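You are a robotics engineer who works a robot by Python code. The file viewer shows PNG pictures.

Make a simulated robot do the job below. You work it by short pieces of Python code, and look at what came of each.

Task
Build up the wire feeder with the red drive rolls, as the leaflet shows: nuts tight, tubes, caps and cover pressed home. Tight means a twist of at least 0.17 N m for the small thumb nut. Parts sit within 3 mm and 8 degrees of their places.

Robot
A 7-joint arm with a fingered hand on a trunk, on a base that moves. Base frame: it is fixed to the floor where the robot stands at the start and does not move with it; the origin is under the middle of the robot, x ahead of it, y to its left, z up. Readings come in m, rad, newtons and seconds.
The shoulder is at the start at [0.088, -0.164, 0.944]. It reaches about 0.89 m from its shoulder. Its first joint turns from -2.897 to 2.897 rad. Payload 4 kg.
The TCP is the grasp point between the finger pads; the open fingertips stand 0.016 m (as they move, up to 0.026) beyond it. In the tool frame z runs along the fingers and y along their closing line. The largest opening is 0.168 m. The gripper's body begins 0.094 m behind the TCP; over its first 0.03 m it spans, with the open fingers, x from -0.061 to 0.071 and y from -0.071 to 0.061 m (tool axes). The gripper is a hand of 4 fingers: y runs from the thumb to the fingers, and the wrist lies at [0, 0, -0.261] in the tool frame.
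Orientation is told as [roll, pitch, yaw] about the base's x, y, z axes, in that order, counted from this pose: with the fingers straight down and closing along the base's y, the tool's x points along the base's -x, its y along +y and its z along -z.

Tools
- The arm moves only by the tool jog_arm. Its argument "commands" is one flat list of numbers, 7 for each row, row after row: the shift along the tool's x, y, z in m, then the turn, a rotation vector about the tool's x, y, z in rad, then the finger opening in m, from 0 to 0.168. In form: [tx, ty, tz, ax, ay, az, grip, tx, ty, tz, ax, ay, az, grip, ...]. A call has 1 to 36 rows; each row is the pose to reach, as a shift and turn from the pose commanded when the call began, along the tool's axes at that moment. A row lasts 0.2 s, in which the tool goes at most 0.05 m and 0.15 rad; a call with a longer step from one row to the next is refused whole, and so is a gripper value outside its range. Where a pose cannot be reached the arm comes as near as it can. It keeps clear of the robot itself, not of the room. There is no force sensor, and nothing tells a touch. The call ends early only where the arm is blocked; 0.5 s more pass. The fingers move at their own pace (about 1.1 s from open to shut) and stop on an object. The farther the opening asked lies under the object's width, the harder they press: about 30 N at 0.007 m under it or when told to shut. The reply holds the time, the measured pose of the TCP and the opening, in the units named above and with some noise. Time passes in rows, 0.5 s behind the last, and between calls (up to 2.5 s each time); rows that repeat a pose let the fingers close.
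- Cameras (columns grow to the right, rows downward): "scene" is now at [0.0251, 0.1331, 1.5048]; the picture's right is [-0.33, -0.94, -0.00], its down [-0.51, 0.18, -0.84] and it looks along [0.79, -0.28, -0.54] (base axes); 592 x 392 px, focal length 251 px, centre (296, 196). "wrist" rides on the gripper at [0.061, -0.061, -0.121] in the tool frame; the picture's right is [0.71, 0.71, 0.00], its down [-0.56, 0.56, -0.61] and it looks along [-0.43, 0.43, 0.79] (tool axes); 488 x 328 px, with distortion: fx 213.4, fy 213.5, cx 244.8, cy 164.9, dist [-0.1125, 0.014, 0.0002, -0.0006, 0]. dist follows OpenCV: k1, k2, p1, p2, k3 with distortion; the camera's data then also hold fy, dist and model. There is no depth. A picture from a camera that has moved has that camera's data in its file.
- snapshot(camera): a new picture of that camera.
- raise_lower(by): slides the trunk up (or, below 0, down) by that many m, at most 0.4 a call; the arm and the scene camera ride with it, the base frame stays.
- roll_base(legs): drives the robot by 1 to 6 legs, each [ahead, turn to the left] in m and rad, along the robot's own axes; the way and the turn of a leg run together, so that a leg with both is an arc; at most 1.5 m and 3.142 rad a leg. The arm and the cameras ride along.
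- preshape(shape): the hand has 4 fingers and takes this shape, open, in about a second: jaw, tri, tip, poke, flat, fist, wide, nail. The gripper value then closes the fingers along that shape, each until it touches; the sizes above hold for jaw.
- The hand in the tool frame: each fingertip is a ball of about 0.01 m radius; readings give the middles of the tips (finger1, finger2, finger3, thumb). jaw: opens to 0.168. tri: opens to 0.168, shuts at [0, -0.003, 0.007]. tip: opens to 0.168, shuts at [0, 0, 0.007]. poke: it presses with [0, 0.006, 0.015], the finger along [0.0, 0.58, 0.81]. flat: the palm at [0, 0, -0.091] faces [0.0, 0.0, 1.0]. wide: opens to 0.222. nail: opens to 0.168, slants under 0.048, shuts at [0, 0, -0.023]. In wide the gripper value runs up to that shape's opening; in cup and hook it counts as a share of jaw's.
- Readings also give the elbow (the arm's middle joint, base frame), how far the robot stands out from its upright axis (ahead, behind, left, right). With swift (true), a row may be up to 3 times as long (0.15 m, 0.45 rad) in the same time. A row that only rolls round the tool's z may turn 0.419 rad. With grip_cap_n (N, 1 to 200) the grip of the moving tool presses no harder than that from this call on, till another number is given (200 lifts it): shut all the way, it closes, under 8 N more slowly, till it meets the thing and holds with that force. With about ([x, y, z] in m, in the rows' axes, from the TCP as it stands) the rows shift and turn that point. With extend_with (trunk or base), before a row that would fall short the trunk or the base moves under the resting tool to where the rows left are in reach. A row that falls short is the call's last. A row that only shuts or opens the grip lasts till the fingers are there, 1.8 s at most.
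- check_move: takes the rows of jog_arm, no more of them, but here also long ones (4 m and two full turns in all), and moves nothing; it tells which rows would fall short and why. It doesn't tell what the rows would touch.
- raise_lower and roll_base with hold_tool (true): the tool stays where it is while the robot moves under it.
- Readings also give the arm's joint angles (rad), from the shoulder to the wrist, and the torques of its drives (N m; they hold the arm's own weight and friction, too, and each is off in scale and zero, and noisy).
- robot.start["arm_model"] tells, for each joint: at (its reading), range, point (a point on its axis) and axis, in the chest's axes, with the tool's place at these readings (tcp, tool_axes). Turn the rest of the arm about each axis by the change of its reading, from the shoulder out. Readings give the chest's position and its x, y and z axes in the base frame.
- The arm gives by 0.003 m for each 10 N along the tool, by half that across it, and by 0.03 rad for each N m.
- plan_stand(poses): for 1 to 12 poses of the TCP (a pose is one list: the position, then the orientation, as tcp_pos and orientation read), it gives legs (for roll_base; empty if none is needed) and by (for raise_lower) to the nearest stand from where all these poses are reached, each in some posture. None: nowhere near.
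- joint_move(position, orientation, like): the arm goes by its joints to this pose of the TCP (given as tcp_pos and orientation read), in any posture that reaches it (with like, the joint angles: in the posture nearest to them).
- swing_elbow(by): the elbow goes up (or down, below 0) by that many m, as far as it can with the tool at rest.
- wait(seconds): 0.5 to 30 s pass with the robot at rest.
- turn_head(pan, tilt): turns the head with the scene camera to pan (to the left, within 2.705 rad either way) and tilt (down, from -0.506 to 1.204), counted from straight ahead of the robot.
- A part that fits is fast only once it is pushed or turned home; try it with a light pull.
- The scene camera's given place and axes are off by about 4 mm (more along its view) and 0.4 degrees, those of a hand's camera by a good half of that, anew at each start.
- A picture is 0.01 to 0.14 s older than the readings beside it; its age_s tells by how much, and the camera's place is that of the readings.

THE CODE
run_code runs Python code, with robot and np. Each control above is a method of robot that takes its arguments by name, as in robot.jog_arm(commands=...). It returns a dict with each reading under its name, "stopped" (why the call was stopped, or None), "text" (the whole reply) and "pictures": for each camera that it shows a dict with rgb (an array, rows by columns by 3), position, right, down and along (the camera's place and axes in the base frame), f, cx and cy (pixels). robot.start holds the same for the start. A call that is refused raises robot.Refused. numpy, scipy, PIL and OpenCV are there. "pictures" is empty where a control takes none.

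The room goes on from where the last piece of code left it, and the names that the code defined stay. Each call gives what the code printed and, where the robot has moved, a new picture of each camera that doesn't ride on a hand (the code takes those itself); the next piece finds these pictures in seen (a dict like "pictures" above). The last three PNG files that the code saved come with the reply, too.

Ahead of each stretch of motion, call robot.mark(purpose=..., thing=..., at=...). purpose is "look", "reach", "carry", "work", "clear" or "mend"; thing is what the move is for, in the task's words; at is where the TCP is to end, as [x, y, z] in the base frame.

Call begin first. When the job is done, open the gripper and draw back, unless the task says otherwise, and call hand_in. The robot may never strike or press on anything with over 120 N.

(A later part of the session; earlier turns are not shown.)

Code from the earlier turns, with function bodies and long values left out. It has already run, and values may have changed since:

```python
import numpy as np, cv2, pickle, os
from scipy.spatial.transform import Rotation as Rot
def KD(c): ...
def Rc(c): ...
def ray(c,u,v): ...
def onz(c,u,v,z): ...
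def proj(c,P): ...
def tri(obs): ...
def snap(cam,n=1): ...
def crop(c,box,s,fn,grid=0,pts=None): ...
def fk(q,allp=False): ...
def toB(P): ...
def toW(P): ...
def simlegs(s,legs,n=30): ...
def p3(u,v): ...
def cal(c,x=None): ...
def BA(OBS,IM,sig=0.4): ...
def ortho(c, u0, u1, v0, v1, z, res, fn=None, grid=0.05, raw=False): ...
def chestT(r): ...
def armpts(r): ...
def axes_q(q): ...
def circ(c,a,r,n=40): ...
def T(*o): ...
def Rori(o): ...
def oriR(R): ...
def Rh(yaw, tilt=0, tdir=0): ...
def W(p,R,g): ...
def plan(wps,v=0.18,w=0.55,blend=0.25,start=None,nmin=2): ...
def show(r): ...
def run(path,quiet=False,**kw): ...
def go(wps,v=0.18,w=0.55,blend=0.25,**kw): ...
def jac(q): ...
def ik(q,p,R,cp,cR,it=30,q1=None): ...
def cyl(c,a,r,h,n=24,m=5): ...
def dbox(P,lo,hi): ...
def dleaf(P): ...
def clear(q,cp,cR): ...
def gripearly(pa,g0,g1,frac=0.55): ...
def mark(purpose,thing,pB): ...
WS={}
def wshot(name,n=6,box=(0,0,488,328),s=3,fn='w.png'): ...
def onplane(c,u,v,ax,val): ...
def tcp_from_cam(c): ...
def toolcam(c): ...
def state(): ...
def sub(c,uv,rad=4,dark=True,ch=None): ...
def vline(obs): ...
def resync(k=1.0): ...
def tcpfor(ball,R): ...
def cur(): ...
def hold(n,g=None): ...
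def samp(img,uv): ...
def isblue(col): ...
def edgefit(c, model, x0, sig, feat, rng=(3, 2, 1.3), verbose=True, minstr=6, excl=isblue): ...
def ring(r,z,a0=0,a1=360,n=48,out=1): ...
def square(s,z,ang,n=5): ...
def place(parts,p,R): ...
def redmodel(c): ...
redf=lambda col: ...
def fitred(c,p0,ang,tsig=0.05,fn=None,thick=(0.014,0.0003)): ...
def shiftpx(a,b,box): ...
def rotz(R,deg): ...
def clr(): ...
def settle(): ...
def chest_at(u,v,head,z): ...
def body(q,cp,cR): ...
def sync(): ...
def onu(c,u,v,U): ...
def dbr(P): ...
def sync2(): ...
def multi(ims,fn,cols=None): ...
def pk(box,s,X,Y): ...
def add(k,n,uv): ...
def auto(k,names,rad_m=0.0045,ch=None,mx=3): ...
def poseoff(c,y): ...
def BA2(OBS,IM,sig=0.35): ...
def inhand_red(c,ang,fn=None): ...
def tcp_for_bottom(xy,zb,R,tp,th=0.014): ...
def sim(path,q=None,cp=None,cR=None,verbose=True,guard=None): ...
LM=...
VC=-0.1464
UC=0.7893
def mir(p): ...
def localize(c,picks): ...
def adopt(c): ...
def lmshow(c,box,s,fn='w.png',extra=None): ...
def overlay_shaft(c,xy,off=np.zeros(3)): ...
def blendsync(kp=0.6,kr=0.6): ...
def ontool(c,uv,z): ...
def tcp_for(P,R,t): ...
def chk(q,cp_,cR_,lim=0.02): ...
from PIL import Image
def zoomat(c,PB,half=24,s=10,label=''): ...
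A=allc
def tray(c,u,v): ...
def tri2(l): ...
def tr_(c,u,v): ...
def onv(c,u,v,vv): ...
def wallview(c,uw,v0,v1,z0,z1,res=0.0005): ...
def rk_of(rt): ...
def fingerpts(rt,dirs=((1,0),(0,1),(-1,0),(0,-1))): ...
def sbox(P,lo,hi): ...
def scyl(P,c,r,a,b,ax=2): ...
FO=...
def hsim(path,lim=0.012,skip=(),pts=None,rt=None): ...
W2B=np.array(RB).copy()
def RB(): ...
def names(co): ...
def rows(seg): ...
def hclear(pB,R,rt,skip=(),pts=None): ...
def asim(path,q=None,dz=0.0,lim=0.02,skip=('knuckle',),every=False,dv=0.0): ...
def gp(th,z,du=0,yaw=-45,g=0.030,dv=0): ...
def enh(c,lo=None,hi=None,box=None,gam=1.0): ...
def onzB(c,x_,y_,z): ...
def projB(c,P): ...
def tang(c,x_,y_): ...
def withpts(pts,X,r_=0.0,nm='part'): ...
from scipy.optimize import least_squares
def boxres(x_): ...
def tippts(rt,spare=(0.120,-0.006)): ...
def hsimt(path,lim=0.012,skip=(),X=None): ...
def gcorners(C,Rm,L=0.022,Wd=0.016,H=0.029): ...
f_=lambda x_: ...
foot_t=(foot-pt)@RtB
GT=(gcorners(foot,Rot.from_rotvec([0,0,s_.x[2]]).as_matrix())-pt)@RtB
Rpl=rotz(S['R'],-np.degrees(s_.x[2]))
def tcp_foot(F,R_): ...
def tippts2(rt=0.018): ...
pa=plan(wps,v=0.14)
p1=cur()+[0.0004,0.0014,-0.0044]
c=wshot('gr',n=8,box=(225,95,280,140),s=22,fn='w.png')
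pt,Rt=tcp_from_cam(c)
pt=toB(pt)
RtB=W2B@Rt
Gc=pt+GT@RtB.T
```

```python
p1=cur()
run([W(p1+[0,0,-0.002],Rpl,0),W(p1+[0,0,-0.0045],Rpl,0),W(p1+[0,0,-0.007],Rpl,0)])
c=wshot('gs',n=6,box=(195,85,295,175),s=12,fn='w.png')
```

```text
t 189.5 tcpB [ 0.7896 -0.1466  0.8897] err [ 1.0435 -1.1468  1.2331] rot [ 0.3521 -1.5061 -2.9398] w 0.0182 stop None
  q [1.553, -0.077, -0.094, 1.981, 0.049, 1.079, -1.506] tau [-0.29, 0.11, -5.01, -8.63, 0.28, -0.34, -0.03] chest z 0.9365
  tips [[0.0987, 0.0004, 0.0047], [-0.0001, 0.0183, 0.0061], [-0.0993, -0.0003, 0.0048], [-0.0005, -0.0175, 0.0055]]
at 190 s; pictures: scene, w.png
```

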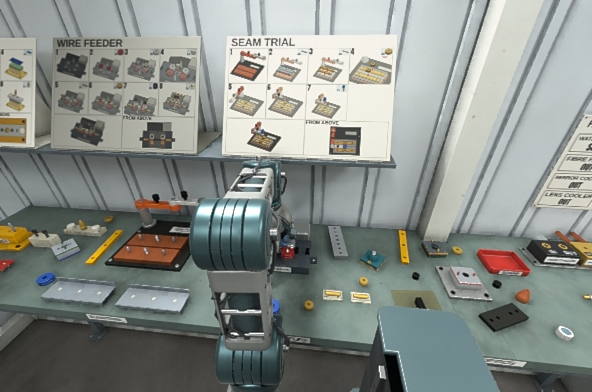

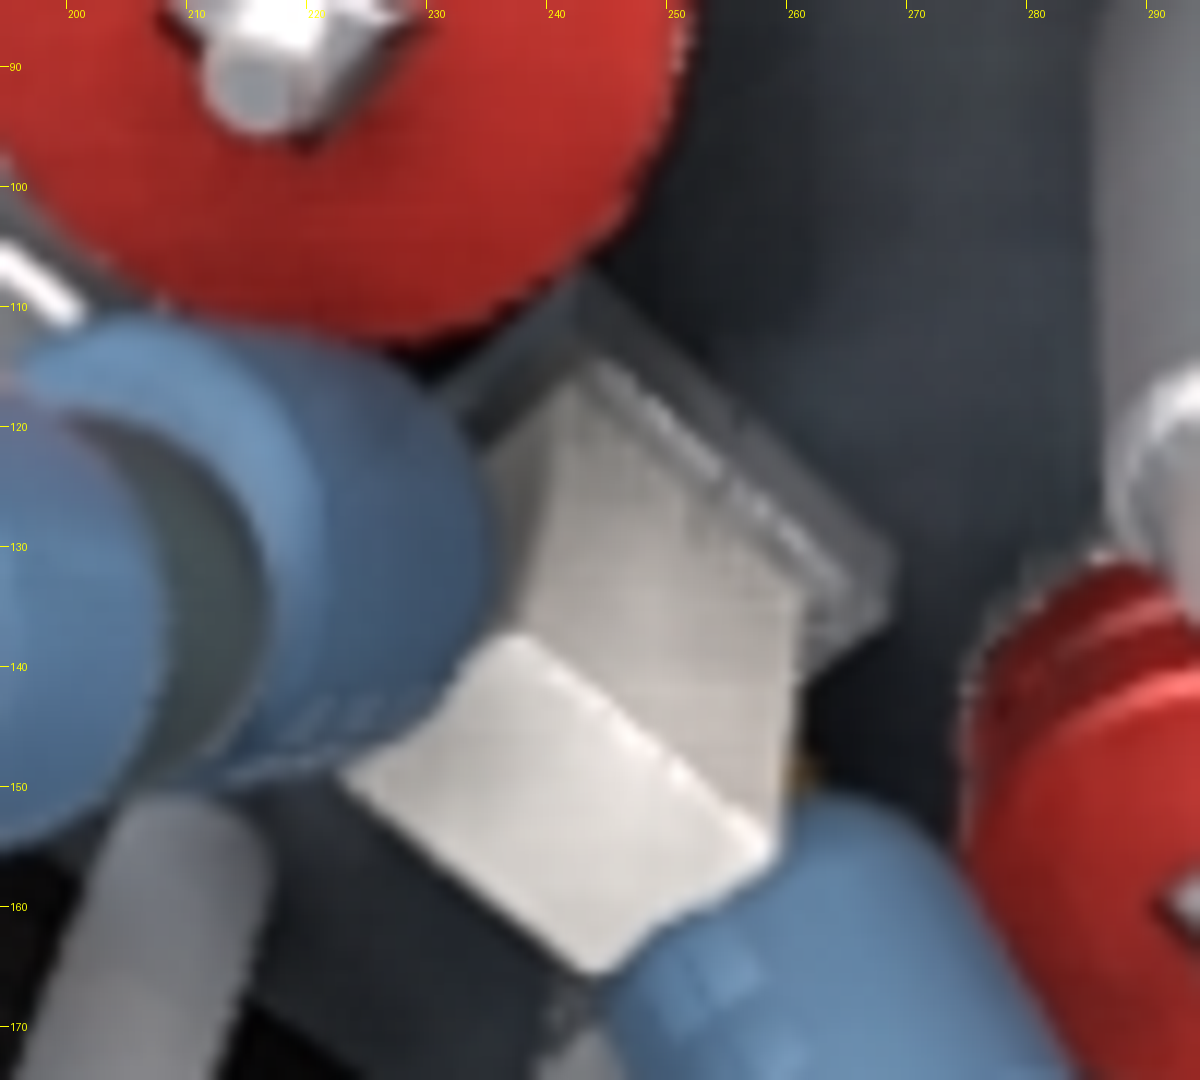

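```python
p1=cur()
mark('clear','centre guide',p1+[-0.003,0,0.02])
run([W(p1+[0,0,-0.0007],Rpl,0),W(p1+[0,0,-0.0005],Rpl,0.029),W(p1+[0,0,0.0005],Rpl,0.029),W(p1+[-0.0005,0,0.008],Rpl,0.031),W(p1+[-0.002,0,0.02],Rpl,0.034)])
c=wshot('gt',n=6,box=(100,0,340,220),s=6,fn='w.png')
TB=np.array([0.665,-0.366,0.83])
L=[]
for k,c_ in list(WS.items())+[(k,A[k]) for k in A if k[0]=='c']:
    uv=np.ravel(projB(c_,TB)); h_,w_=c_['rgb'].shape[:2]; d=toB(np.array(c_['position']))
    if 10<uv[0]<w_-10 and 10<uv[1]<h_-10 and (toW(TB)-c_['position'])@c_['along']>0: L.append((k,uv.round(),round(np.linalg.norm(d-TB),3)))
print(L)
```

```text
t 191.6 tcpB [ 0.786  -0.1452  0.9093] err [-0.5188  0.1986  0.8331] rot [ 0.3521 -1.5061 -2.9398] w 0.0335 stop None
  q [1.546, -0.075, -0.12, 1.937, 0.059, 1.147, -1.513] tau [-0.45, 0.07, -4.68, -9.24, 0.13, -0.25, -0.02] chest z 0.9365
  tips [[0.123, 0.0001, -0.0122], [0.0006, 0.0263, 0.007], [-0.1218, -0.0002, -0.0105], [0.0005, -0.0253, 0.0064]]
[('fa', array([69., 74.]), np.float64(0.308)), ('fb', array([72., 70.]), np.float64(0.302)), ('fc', array([32., 96.]), np.float64(0.352)), ('gj', array([ 77., 242.]), np.float64(0.465)), ('gk', array([ 76., 245.]), np.float64(0.464)), ('gl', array([ 94., 202.]), np.float64(0.496)), ('gm', array([ 94., 202.]), np.float64(0.496)), ('c0', array([336., 230.]), np.float64(1.044)), ('c1', array([563., 341.]), np.float64(1.079)), ('c2', array([202.,  72.]), np.float64(1.042)), ('c3', array([355., 308.]), np.float64(0.743)), ('c4', array([223., 350.]), np.float64(0.75)), ('c5', array([223., 350.]), np.float64(0.75)), ('c6', array([223., 350.]), np.float64(0.75)), ('c7', array([354., 283.]), np.float64(0.738)), ('c8', array([249., 260.]), np.float64(0.693)), ('c9', array([358., 298.]), np.float64(0.76)), ('c10',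 array([579., 317.]), np.float64(1.008))]
at 192 s; pictures: scene, w.png
```

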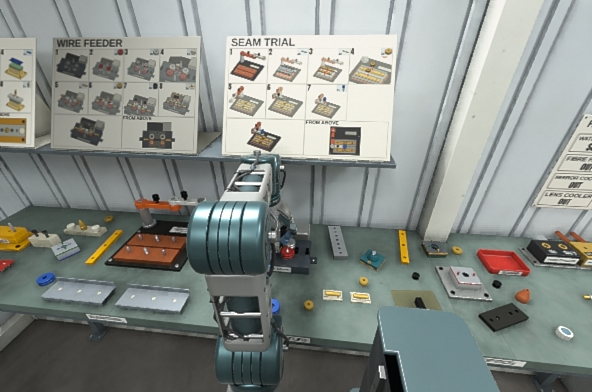

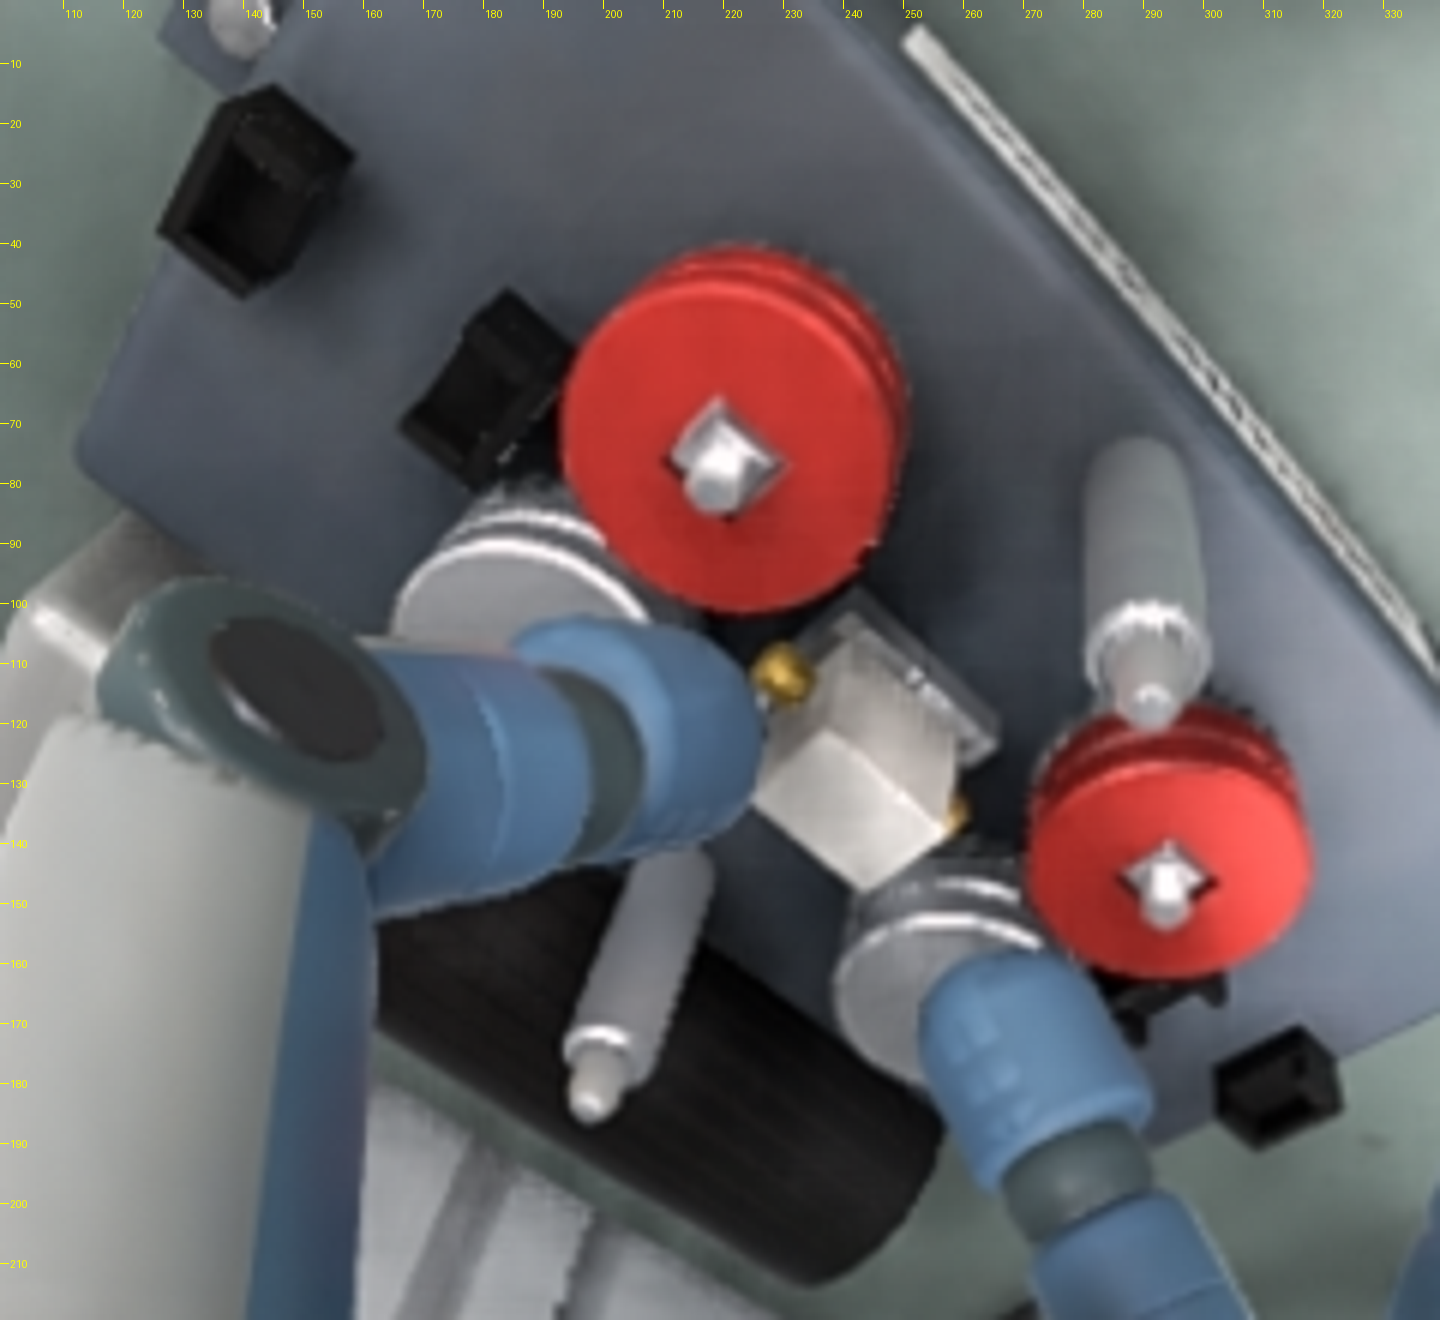

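```python
c=wshot('gt',n=24,box=(100,0,340,220),s=6,fn='w.png')
Gs=gcorners(np.array([UC,VC,0.856]),np.eye(3)); print(projB(c,Gs[:3]), projB(c,[LM['skFR'],LM['skFL'],LM['studR']]))
im1=crop(enh(c,5,70),(115,5,200,90),11,'a.png',5)
im2=crop(enh(c,5,90),(275,150,330,200),17,'b.png',5)
multi([Image.open('a.png'),Image.open('b.png')],'a.png',2)
cs=snap('scene',24)
crop(cs,(40,30,210,160),9,'b.png',10)
ims=[zoomat(A['fa'],TB,40,8,'fa'),zoomat(A['fb'],TB,40,8,'fb'),zoomat(A['c3'],TB,32,10,'c3'),zoomat(cs,TB,32,10,'now')]
multi(ims,'m.png',2)
```

```text
[[238.5896 120.3525]
 [259.1923 138.2862]
 [245.1573 148.3923]] [[242.5601 100.9721]
 [266.6389 123.5474]
 [218.6097  81.5881]]
at 192 s; pictures: a.png, b.png, m.png
```

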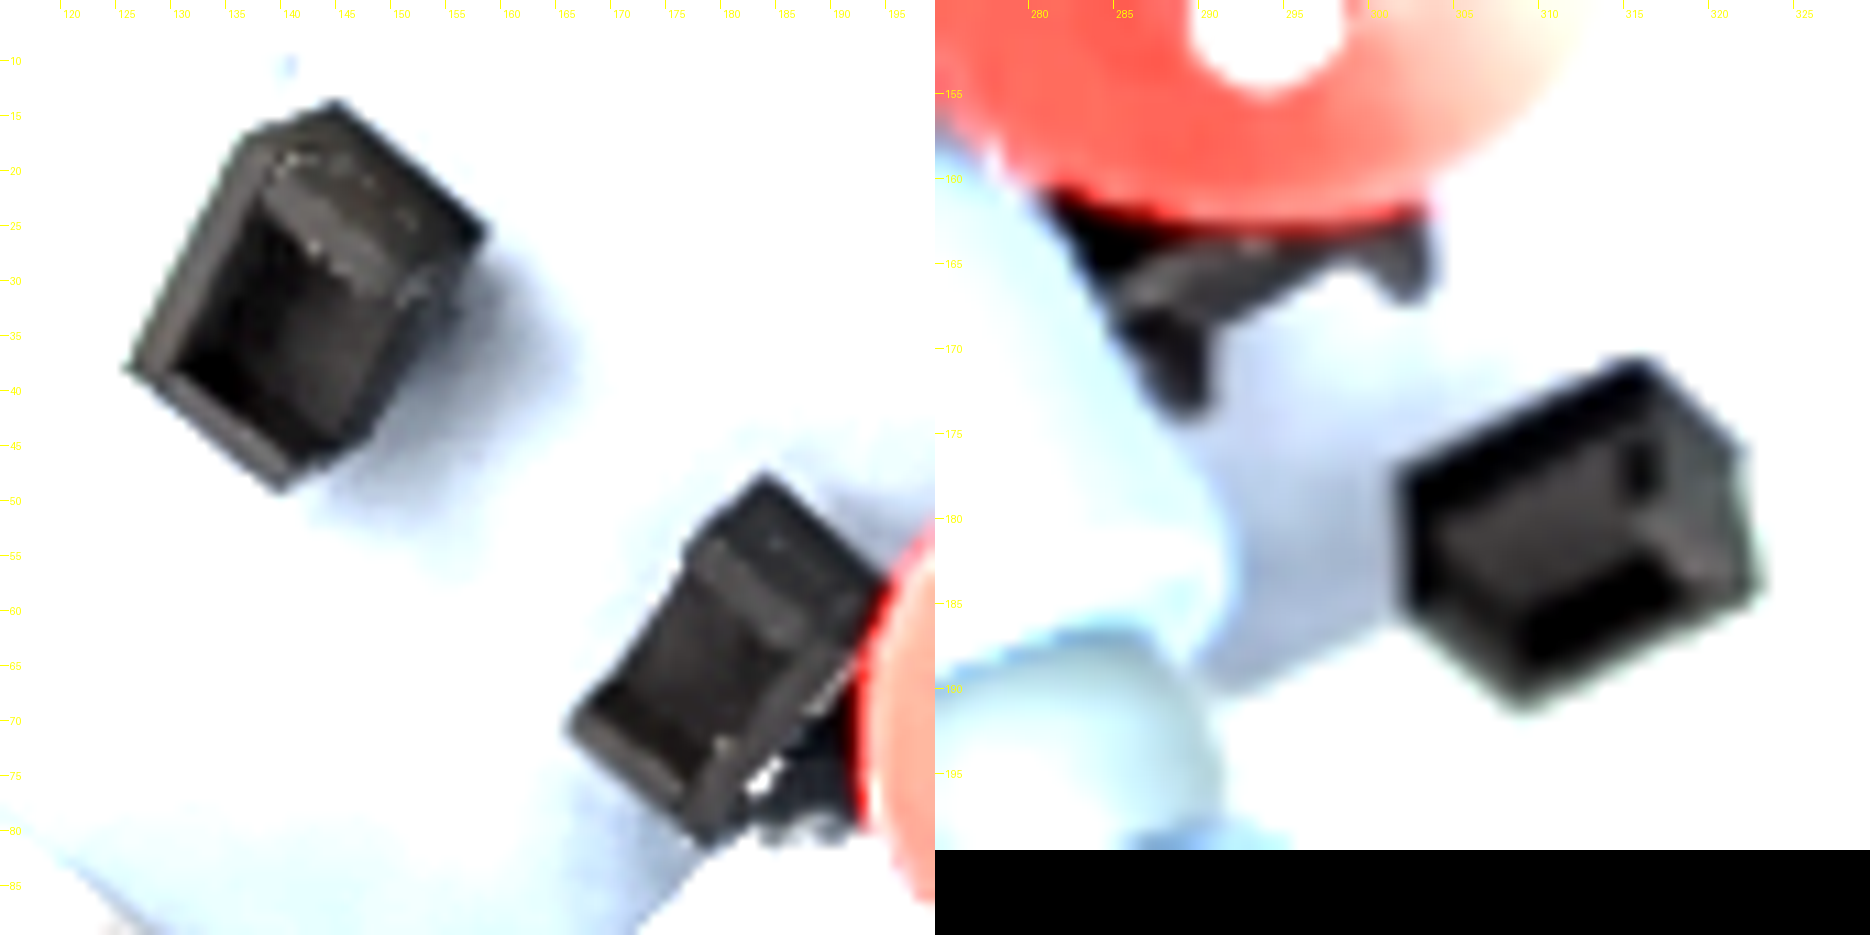

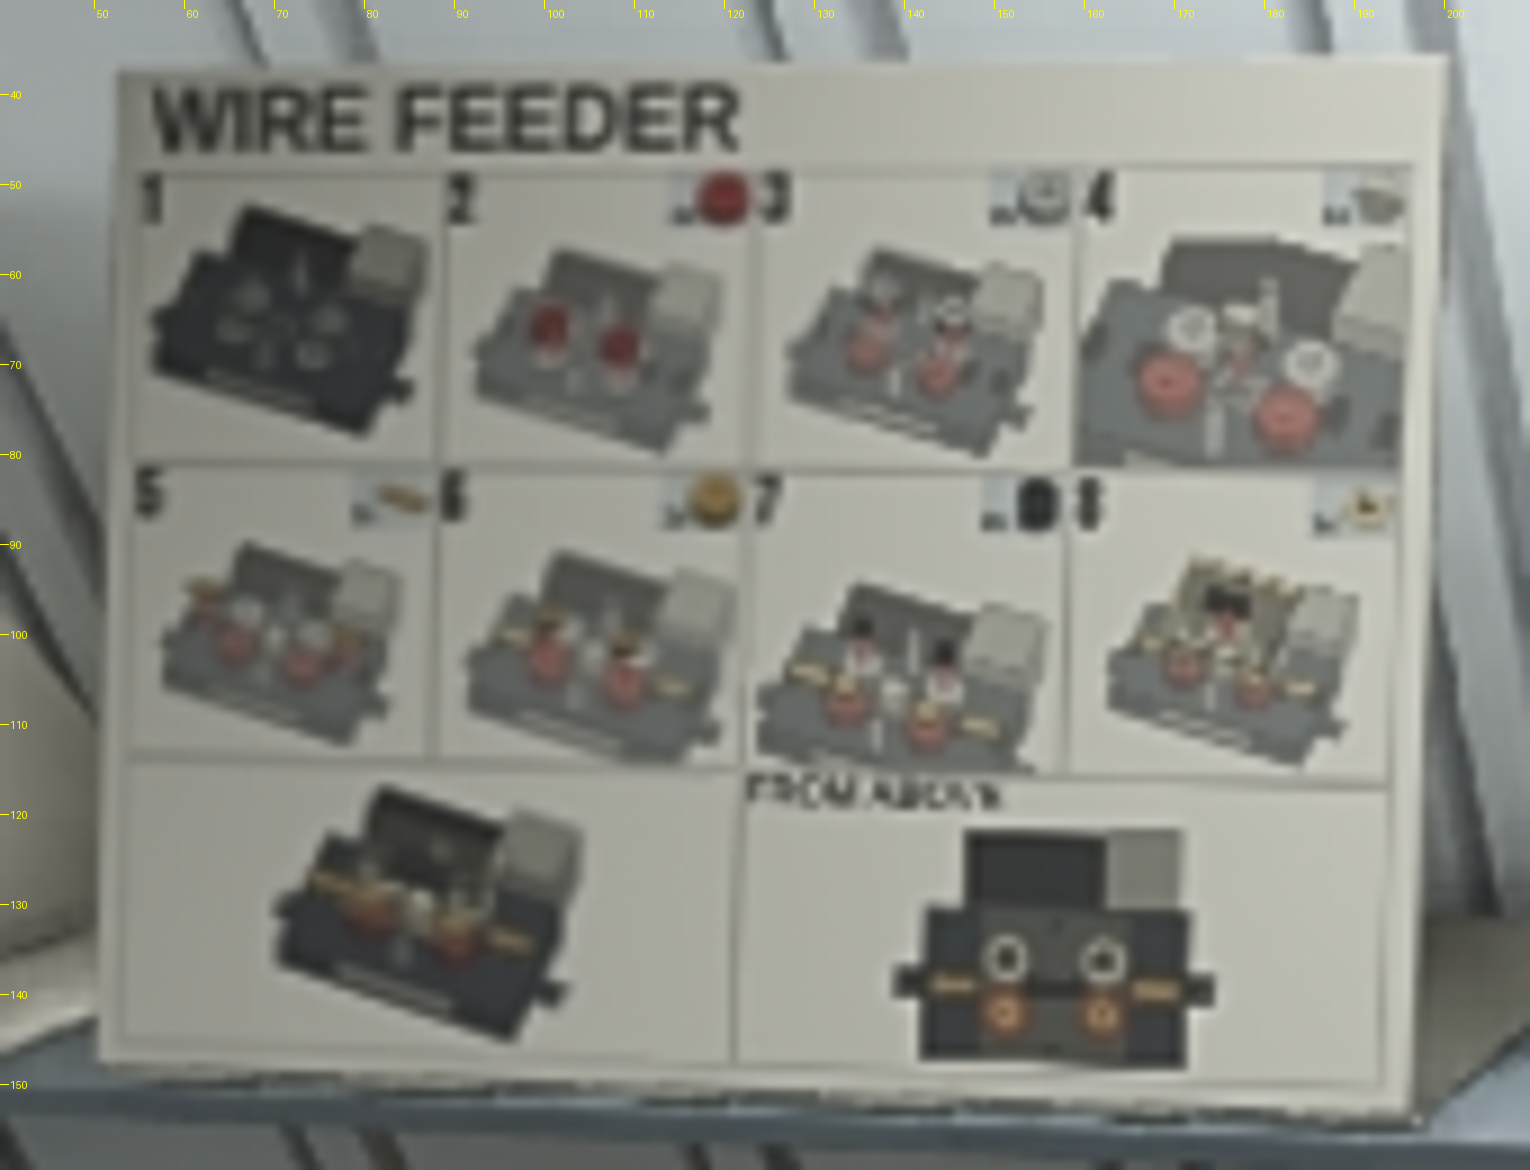

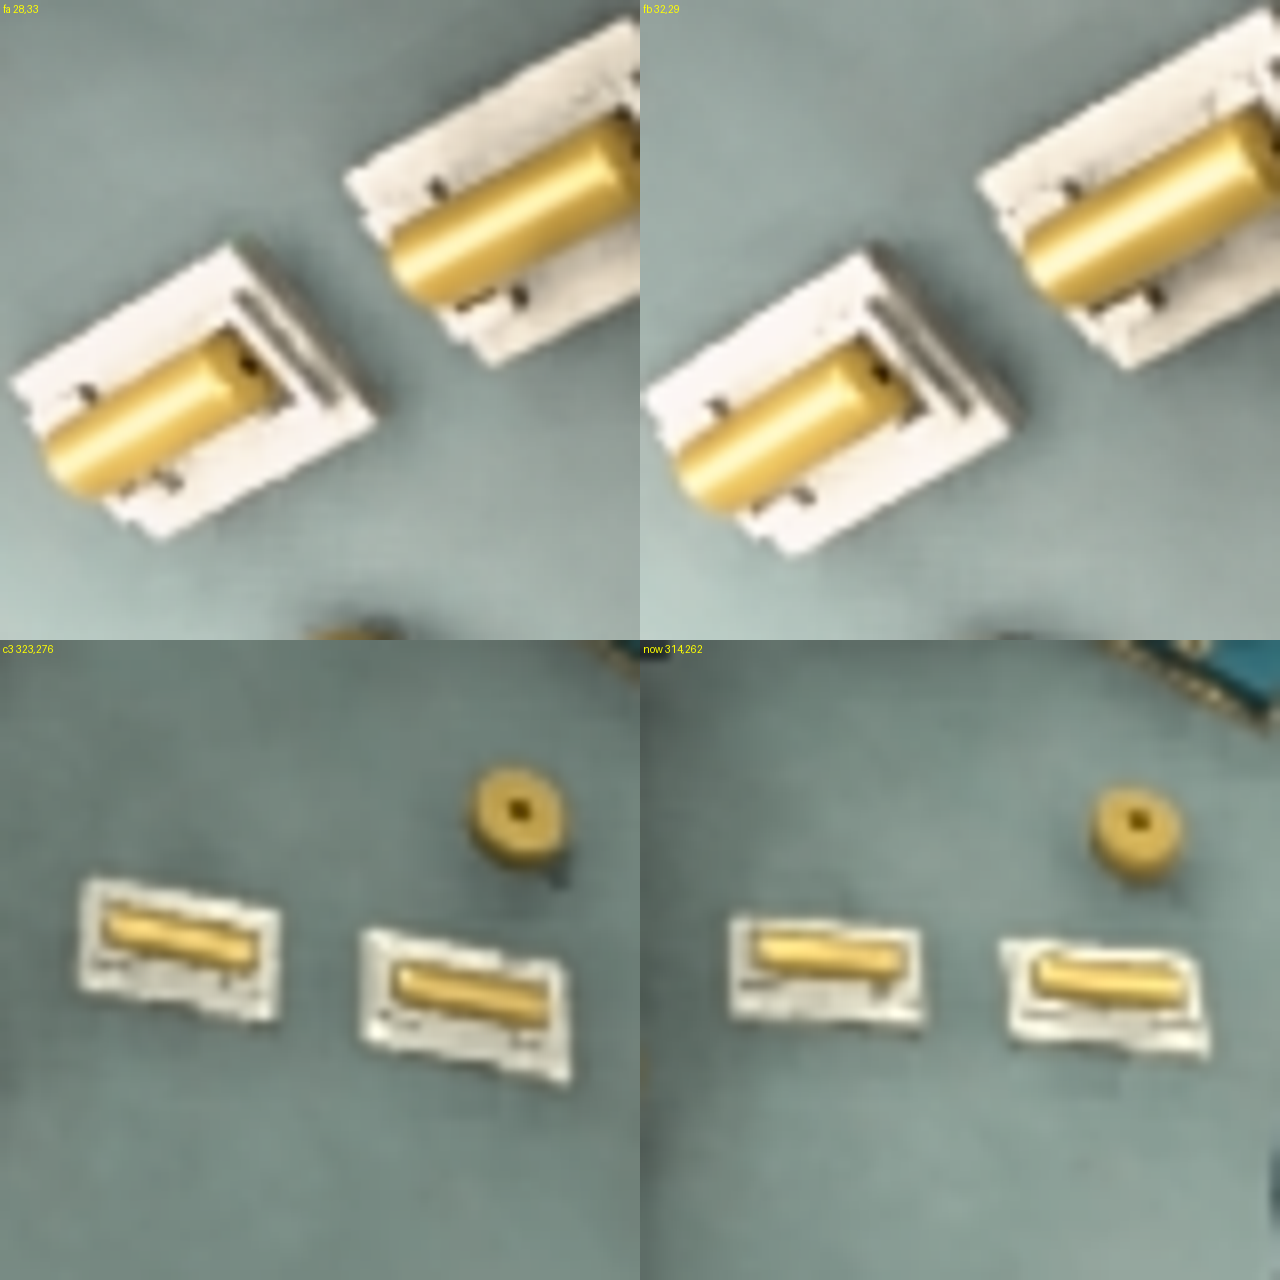

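```python
multi([crop(A['fb'],(25,25,135,105),8,'a.png',5) and Image.open('a.png') if False else (crop(A['fb'],(25,15,135,105),9,'a.png',5),Image.open('a.png').copy())[1],
       (crop(cs,(315,275,380,310),14,'a.png',5),Image.open('a.png').copy())[1]],'m.png',1)
multi([(crop(WS['gm'],(295,45,385,150),8,'a.png',10),Image.open('a.png').copy())[1],(crop(WS['gn'],(205,180,285,265),10,'a.png',10),Image.open('a.png').copy())[1]],'a.png',2)
multi([(crop(enh(WS['gm'],5,110),(228,148,282,192),16,'b.png',5),Image.open('b.png').copy())[1],(crop(enh(WS['rel4'],5,110),(335,55,405,100),13,'b.png',5),Image.open('b.png').copy())[1]],'b.png',2)
```

```text
at 192 s; pictures: m.png, a.png, b.png
```

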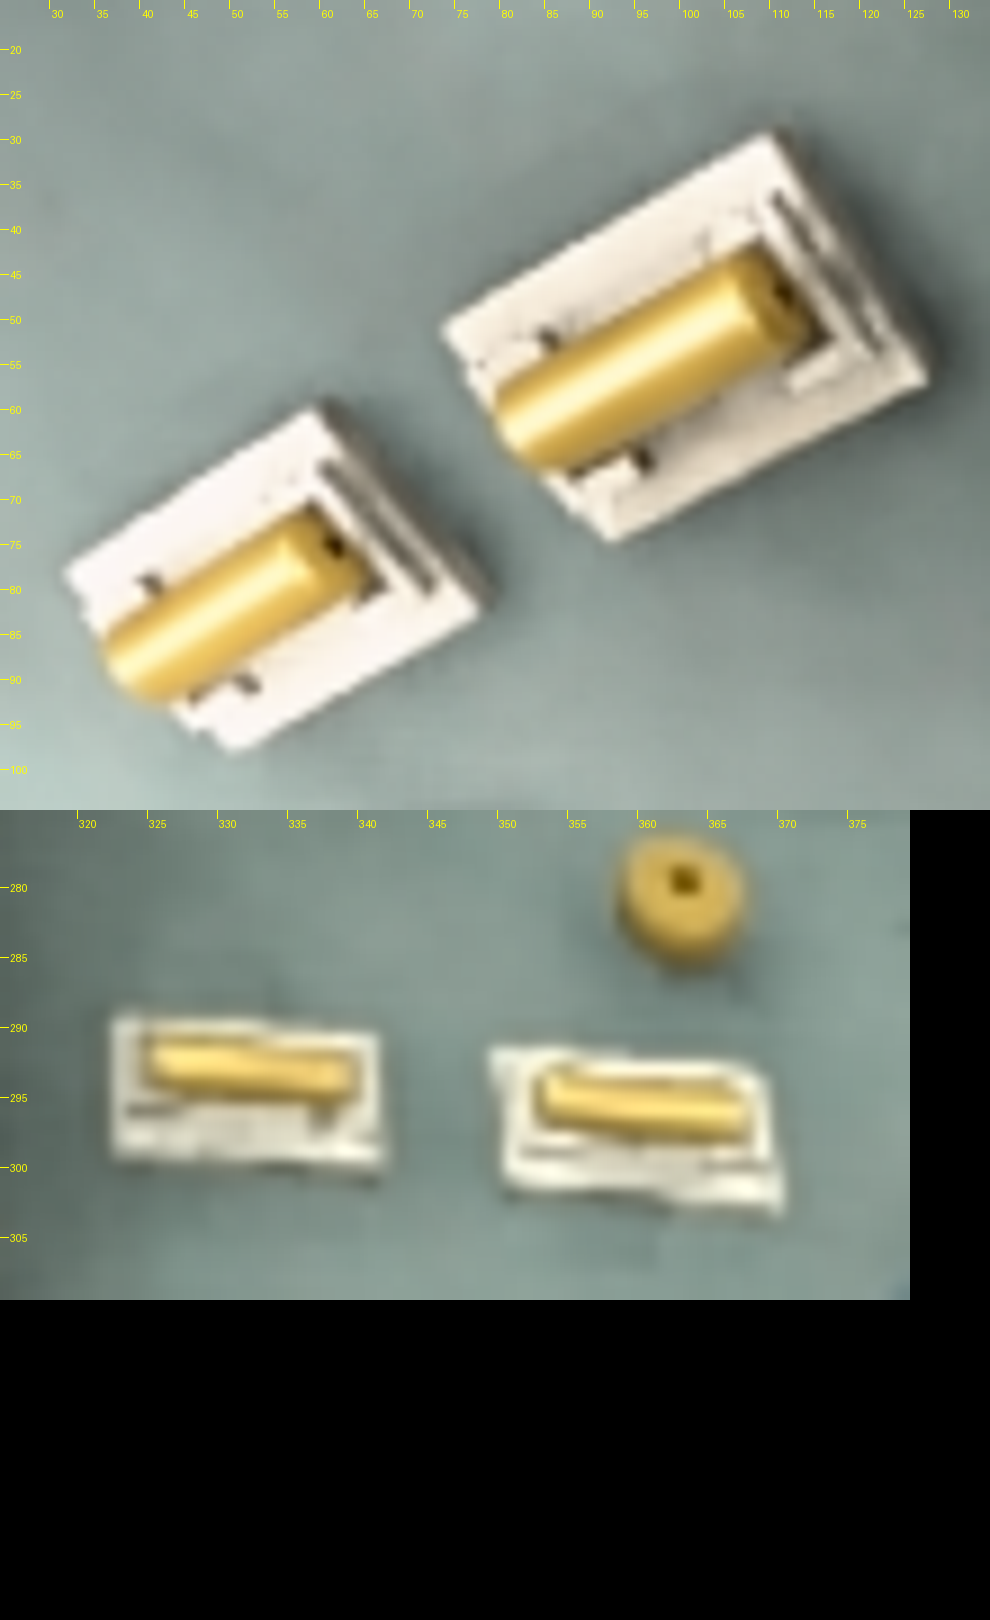

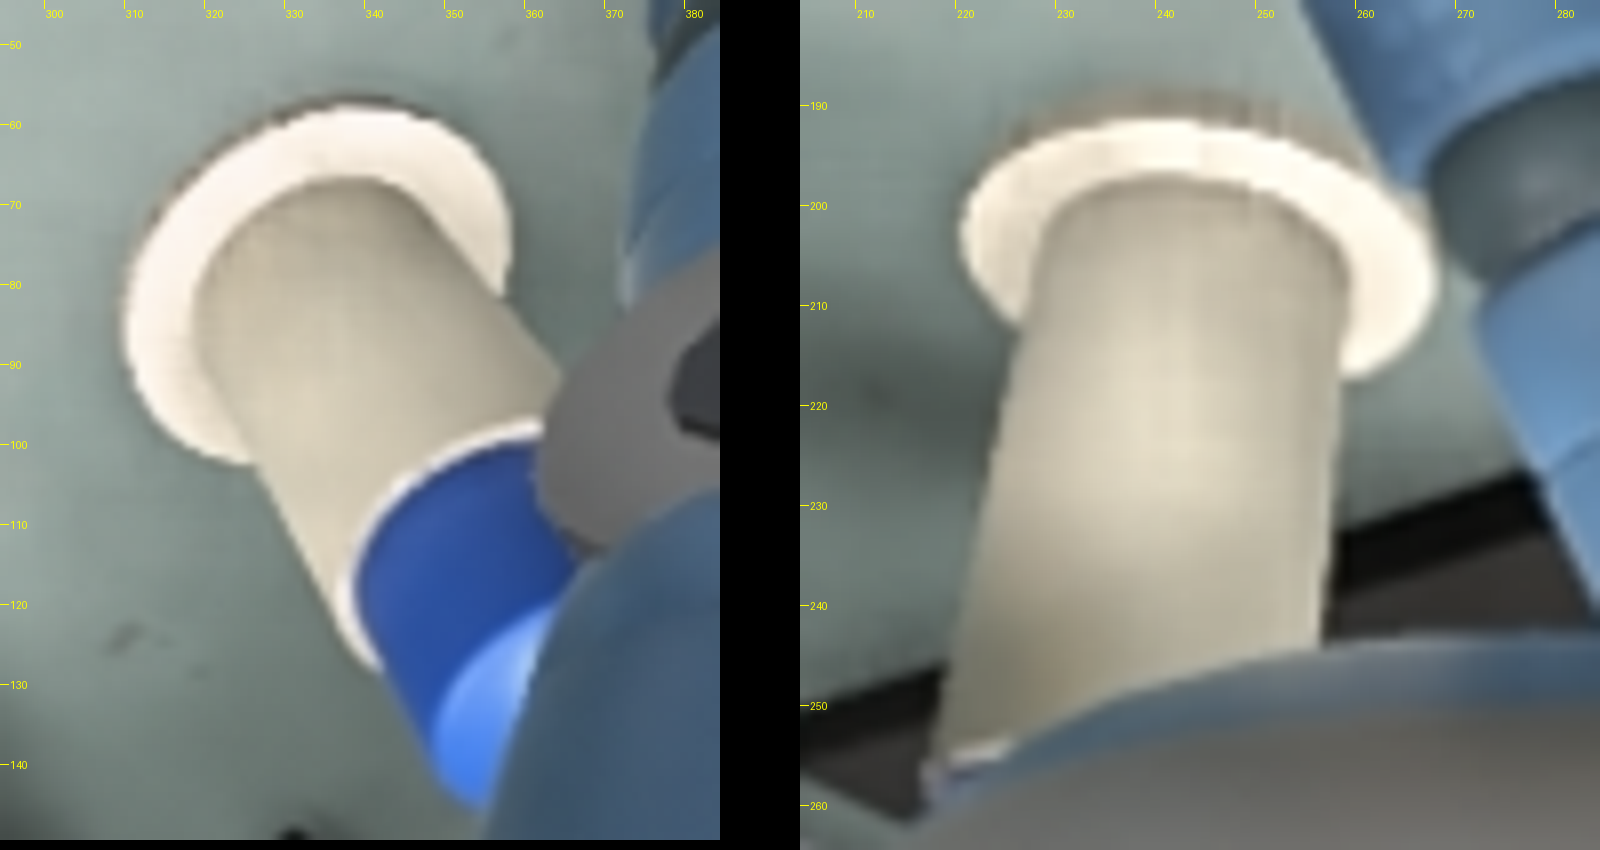

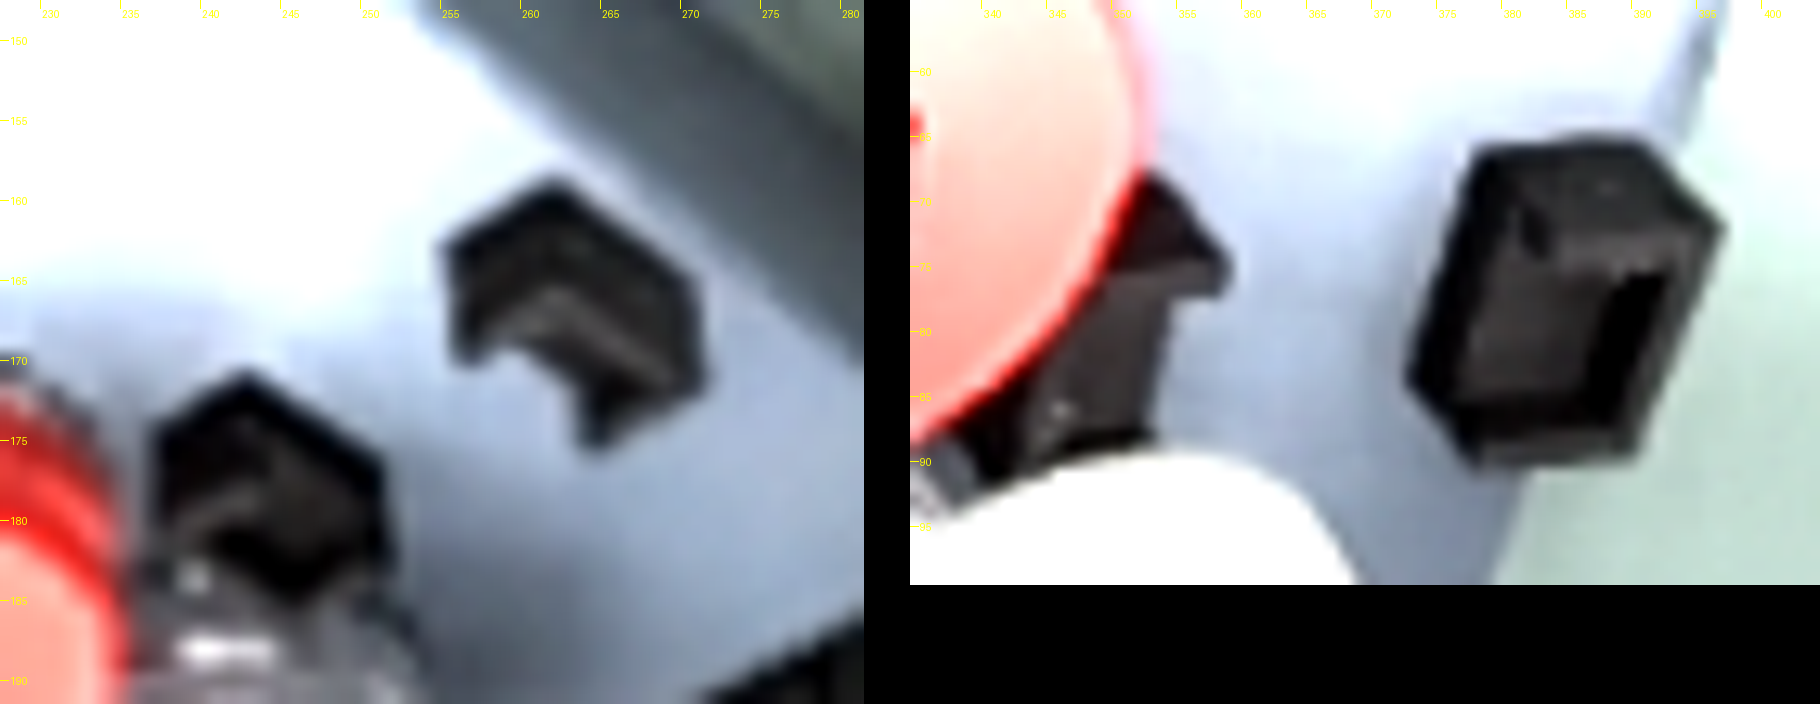

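```python
def cp_(x_,side,clip,uu,vv,zz):
    a,vc,half,cl,H,t,F=x_[:7]   # half width, tube centre from VC, half outer length, clip length, top, wall, floor
    U={'f':UC-a,'r':UC+a,'fi':UC-a+t,'ri':UC+a-t}[uu]
    al={'end':half,'open':half-cl,'endi':half-t}[vv]
    V=VC+side*(vc+clip*al)
    return [U,V,{'b':0.856,'t':H,'F':F}[zz]]
OB=[('rel4',1,1,'f','open','b',377.8,65.8),('rel4',1,1,'f','end','b',390.5,64.7),('rel4',1,1,'f','end','t',397.3,72),('rel4',1,1,'r','end','t',390,90),('rel4',1,1,'r','open','t',378,90.5),('rel4',1,1,'r','open','b',372.7,83.7),
('rel4',1,1,'fi','endi','t',392.7,75.5),('rel4',1,1,'ri','endi','t',388,87.3),('rel4',1,1,'ri','open','F',376,85.5),('rel4',1,1,'ri','endi','F',386,84.7),
('rel4',1,-1,'f','open','b',352.7,67.5),('rel4',1,-1,'f','open','t',359.5,74.5),
('gt',-1,1,'f','end','b',145,13.5),('gt',-1,1,'f','open','b',159,25.5),('gt',-1,1,'f','end','t',136.5,17),('gt',-1,1,'r','end','t',125.7,38),('gt',-1,1,'r','open','t',140,49.3),('gt',-1,1,'fi','endi','t',138,22.5),('gt',-1,1,'ri','endi','t',130,37.5),
('gt',-1,-1,'f','open','b',184,47.3),('gt',-1,-1,'f','open','t',176.7,54.5),('gt',-1,-1,'r','open','t',165.7,70.7),('gt',-1,-1,'r','end','t',179,82),('gt',-1,-1,'ri','endi','t',177,76.5),('gt',-1,-1,'fi','endi','t',187,64.5),
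('gt',1,1,'f','open','b',316,170.3),('gt',1,1,'f','end','b',322,176),('gt',1,1,'f','end','t',323.3,184),('gt',1,1,'r','end','t',309,191.7),('gt',1,1,'r','open','t',301.7,185),('gt',1,1,'r','open','b',301.5,177),
('gm',1,1,'f','end','b',262,158.3),('gm',1,1,'f','open','b',255,163),('gm',1,1,'r','end','b',271,165),('gm',1,1,'r','end','t',271.7,172),('gm',1,1,'r','open','t',264.5,176.3),('gm',1,1,'f','open','t',256,170.5),
('gm',1,-1,'f','open','b',243,170.3),('gm',1,-1,'f','end','b',236.7,174.5),('gm',1,-1,'r','open','b',251.5,176.5)]
LO=[('gt','studR',218,81),('gt','studL',293.7,152),('gt','postF',291.3,117),('gt','postR',198,183.5),('rel4','studR',225.3,85.3),('rel4','studL',329,74),('rel4','pinR',233.7,126),('rel4','postF',281.3,60),('rel4','postR',281.7,161)]
K3=['rel4','gt','gm']
def res(x_):
    R_=[]
    for k,s1,cl,uu,vv,zz,X_,Y_ in OB:
        R_+=list(np.ravel(projB(WS[k],np.array(cp_(x_,s1,cl,uu,vv,zz))+x_[7+3*K3.index(k):10+3*K3.index(k)]))-[X_,Y_])
    for k,n_,X_,Y_ in LO:
        R_+=list(np.ravel(projB(WS[k],LM[n_]+x_[7+3*K3.index(k):10+3*K3.index(k)]))-[X_,Y_])
    return np.r_[R_,x_[7:]/0.002]
s_=least_squares(res,np.r_[0.0092,0.083,0.0232,0.012,0.869,0.0028,0.862,np.zeros(9)],x_scale=0.001)
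print(s_.x.round(4), np.sqrt(np.mean(s_.fun**2))); CL=s_.x[:7]
# tubes
for nm,o1,o2 in [('t1 mid',(A['fb'],96,55.5),(cs,332.3,292.9)),('t2 mid',(A['fb'],50.3,81.8),(cs,360.4,295.6))]:
    print(nm,end=' '); T(o1,o2)
for z in (0.832,0.836):
    print(z,[onzB(A['fb'],*p_,z)[:2] for p_ in [(111.5,47),(61.7,75)]],[onzB(cs,*p_,z)[:2] for p_ in [(325,292.3),(339.7,293.5),(353,295),(368,296.2)]])
print('cradle',[onzB(A['fb'],*p_,0.824)[:2] for p_ in [(73.5,51),(110,29),(127.5,57),(92.5,75),(31.5,78),(59.5,59.5),(78,82),(50.5,98.5)]])
def cfit(Q):
    X=Q[:,:2];sol=np.linalg.lstsq(np.c_[2*X,np.ones(len(X))],(X**2).sum(1),rcond=None)[0];return sol[:2],np.sqrt(sol[2]+sol[0]**2+sol[1]**2)
print('torch flange',cfit(np.array([onzB(WS['gn'],*p_,0.824) for p_ in [(220.3,203),(226,212),(228,194),(241,191.2),(256,195),(268,207),(260,217)]])),cfit(np.array([onzB(WS['gm'],*p_,0.824) for p_ in [(310,85),(324,102),(318,69),(339,57.7),(354,64),(358.3,75)]])))
print('torch body',cfit(np.array([onzB(WS['gn'],*p_,0.824) for p_ in [(228.5,203),(232,198.7),(241,196.7),(252,199.2),(259.3,207)]])),cfit(np.array([onzB(WS['gm'],*p_,0.824) for p_ in [(319,87),(320,78),(327,70),(338,66.3),(347,69.5)]])))
```

```text
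[ 0.0089  0.0834  0.0232  0.0119  0.8694  0.0026  0.8649 -0.      0.0008 -0.001   0.0011 -0.0002 -0.0006  0.0013  0.0008  0.0004] 0.555520049880765
t1 mid [ 0.664  -0.3263  0.8331] [[0.1, -0.3], [0.1, -0.1]]
t2 mid [ 0.6638 -0.4021  0.8319] [[-0.0, 0.2], [-0.1, 0.1]]
0.832 [array([ 0.6643, -0.3061]), array([ 0.6638, -0.3812])] [array([ 0.6645, -0.3062]), array([ 0.6648, -0.3464]), array([ 0.6638, -0.3824]), array([ 0.6642, -0.4226])]
0.836 [array([ 0.664 , -0.3036]), array([ 0.6635, -0.3774])] [array([ 0.6614, -0.306 ]), array([ 0.6617, -0.346 ]), array([ 0.6607, -0.3817]), array([ 0.6611, -0.4216])]
cradle [array([ 0.6502, -0.3534]), array([ 0.65  , -0.3007]), array([ 0.6803, -0.3018]), array([ 0.6802, -0.3534]), array([ 0.6499, -0.4293]), array([ 0.6499, -0.3763]), array([ 0.6794, -0.3768]), array([ 0.6801, -0.4301])]
torch flange (array([0.7713, 0.0806]), np.float64(0.02746876886958346)) (array([0.7724, 0.0798]), np.float64(0.02707729511593091))
torch body (array([0.7712, 0.0802]), np.float64(0.017899455791317923)) (array([0.7721, 0.08  ]), np.float64(0.017785266364520946))
at 192 s; pictures: none, as the robot has not moved
```

```python
FO['torch']=lambda P:np.minimum(scyl(P,(0.7717,0.080),0.018,0.82,0.927),scyl(P,(0.7717,0.080),0.0275,0.82,0.824))
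FO['guide']=lambda P:sbox(P,(UC-.008,VC-.011,0.856),(UC+.008,VC+.011,0.885))
def clipsdf(P):
    return np.min([sbox(P,(UC-.0089,min(VC+s1*(0.0834+cl*0.0232),VC+s1*(0.0834+cl*0.0113)),0.856),(UC+.0089,max(VC+s1*(0.0834+cl*0.0232),VC+s1*(0.0834+cl*0.0113)),0.8694)) for s1 in(1,-1) for cl in (1,-1)],0)
FO['clips']=clipsdf
FO['nutA']=lambda P:scyl(P,(0.6208,-0.2632),0.013,0.82,0.837); FO['nutB']=lambda P:scyl(P,(0.7154,-0.4151),0.013,0.82,0.837)
FO['blue']=lambda P:scyl(P,(0.609,-0.168),0.02,0.82,0.835)
FO['tube2']=lambda P:sbox(P,(0.65,-0.43,0.82),(0.68,-0.376,0.839))
FO['teal']=lambda P:scyl(P,(0.807,-0.455),0.04,0.82,0.86)
FO['bar']=lambda P:sbox(P,(0.79,-0.385,0.82),(0.98,-0.30,0.845))
def rotB(R_,ax,deg): return Rot.from_rotvec(toW(np.array(ax,float))*np.radians(deg)).as_matrix()@R_
Rt1=Rh(-95,7,-90); print('tool z in B',(W2B@Rt1)[:,2],'x',(W2B@Rt1)[:,0])
Rt1p=rotB(Rt1,(0,1,0),-11); print((W2B@Rt1p)[:,2])
T1=np.array([0.6645,-0.3265,0.8325]); TL=np.array([UC,VC+0.0834,0.8698]); TR=np.array([UC,VC-0.0834,0.8698])
def tcp_ball(P,R_,zt=0.006): return np.array(P)-(W2B@R_)[:,2]*zt
for sp in ((0.124,-0.013),(0.1175,-0.0075),(0.11,-0.001),(0.099,0.005)):
    o=hclear(tcp_ball(TL,Rt1p),Rt1p,0,pts=tippts(0.0125,sp)); print('place',sp,{k:v for k,v in o.items() if v[0]<0.01})
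    o=hclear(tcp_ball(T1,Rt1),Rt1,0,pts=tippts(0.0125,sp)); print('   pick',{k:v for k,v in o.items() if v[0]<0.01})
p0=cur(); pt1=tcp_ball(T1,Rt1)
wps=[W(p0+[-0.012,-0.005,0.03],Rh(-5,13,0),0.034),W(np.array([0.71,-0.24,0.94]),Rh(-50,8,-30),0.03),W(pt1+[0,0.004,0.05],Rh(-90,7,-85),0.026),W(pt1+[0,0,0.022],Rt1,0.026)]
pa=plan(wps,v=0.16,w=0.65)
tippts.__defaults__=((0.124,-0.013),)
hsimt(pa,lim=0.02); q=asim(pa)
print(robot.check_move(commands=rows(pa))['text'][:200])
asim([W(tcp_ball(TL,Rt1p)+[0,0,z],Rt1p,0) for z in (0.03,0.015,0)],q=q);
```

```text
tool z in B [ 0.     -0.1219 -0.9925] x [ 0.0872  0.9888 -0.1214]
[ 0.1894 -0.1219 -0.9743]
place (0.124, -0.013) {'deck': (0.001, 'f1d0.0'), 'rFR': (0.006, 'spare'), 'torch': (0.0044, 'spare'), 'clips': (0.0013, 'f1d0.0')}
   pick {'bench': (0.0021, 'f1d0.0')}
place (0.1175, -0.0075) {'deck': (0.001, 'f1d0.0'), 'rFR': (0.0017, 'spare'), 'torch': (0.009, 'spare'), 'clips': (0.0013, 'f1d0.0')}
   pick {'bench': (0.0011, 'spare')}
place (0.11, -0.001) {'deck': (0.001, 'f1d0.0'), 'rFR': (0.0014, 'spare'), 'guide': (0.0032, 'spare'), 'clips': (0.0013, 'f1d0.0')}
   pick {'bench': (-0.0044, 'spare'), 'tube2': (0.004, 'spare')}
place (0.099, 0.005) {'deck': (0.001, 'f1d0.0'), 'rFR': (-0.0016, 'spare'), 'guide': (-0.0065, 'spare'), 'clips': (0.0013, 'f1d0.0')}
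   pick {'bench': (-0.009, 'spare'), 'tube2': (-0.004, 'spare')}
{'rFL': (0.0168, 'f0d0.0', 0), 'rFR': (0.0169, 'f1d0.0', 0), 'rRL': (0.0178, 'f0d0.0', 0), 'rRR': (0.0183, 'f1d0.0', 0), 'guide': (0.0137, 'f1d0.0', 0)}
n 17 q [ 1.67  0.28 -0.27  2.25  0.25  1.1  -0.53] e 0.0 {'shelf/j6': (0.0152, 0), 'leaf/j6': (0.0152, 0), 'shelf/neck': (0.0136, 0), 'leaf/neck': (0.0123, 0)}
every row is in reach
fingertips at the last pose, as now bent (base frame): [[0.695, -0.12, 0.858], [0.725, -0.243, 0.855], [0.703, -0.363, 0.887], [0.673, -0.245, 0.854]]
n 3 q [ 1.13  0.13 -0.01  1.95  0.34  1.02  0.09] e 0.0 {'shelf/j6': (0.0143, 0), 'leaf/j6': (0.0143, 0), 'bracket/j6': (0.0191, 0), 'shelf/neck': (0.0184, 0), 'leaf/neck': (0.018, 0)}
at 192 s; pictures: scene
```

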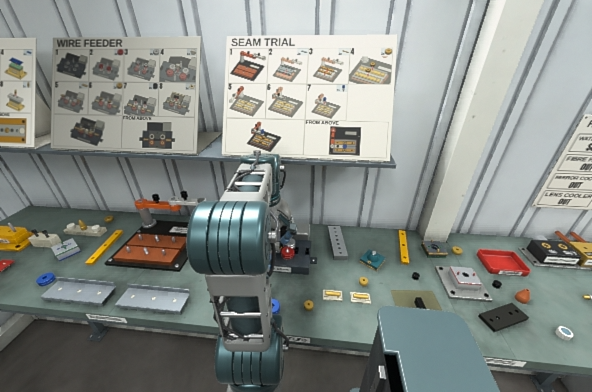

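```python
mark('reach','brass tube',pt1)
run(pa+[pa[-1]])
state()
c=wshot('ta',n=8)
crop(c,(195,75,295,175),12,'a.png',5)
```

```text
t 195.4 tcpB [ 0.6639 -0.3264  0.8611] err [-0.6053 -0.6008  0.6447] rot [ 1.9382  2.5184 -3.1108] w 0.027 stop None
  q [1.674, 0.279, -0.267, 2.243, 0.251, 1.108, -0.525] tau [0.42, 0.33, -3.13, -8.54, 0.13, -0.03, -0.01] chest z 0.9367
  tips [[0.123, 0.0001, -0.0122], [0.0, 0.0218, 0.0059], [-0.1236, -0.0005, -0.0133], [0.0, -0.0232, 0.0069]]
settled [ 0.6645 -0.3265  0.861 ] err mm [ 0.0122 -0.7219  0.526 ] rot mrad [ 1.9069  1.0476 -3.695 ]
at 195 s; pictures: scene, w.png, a.png
```

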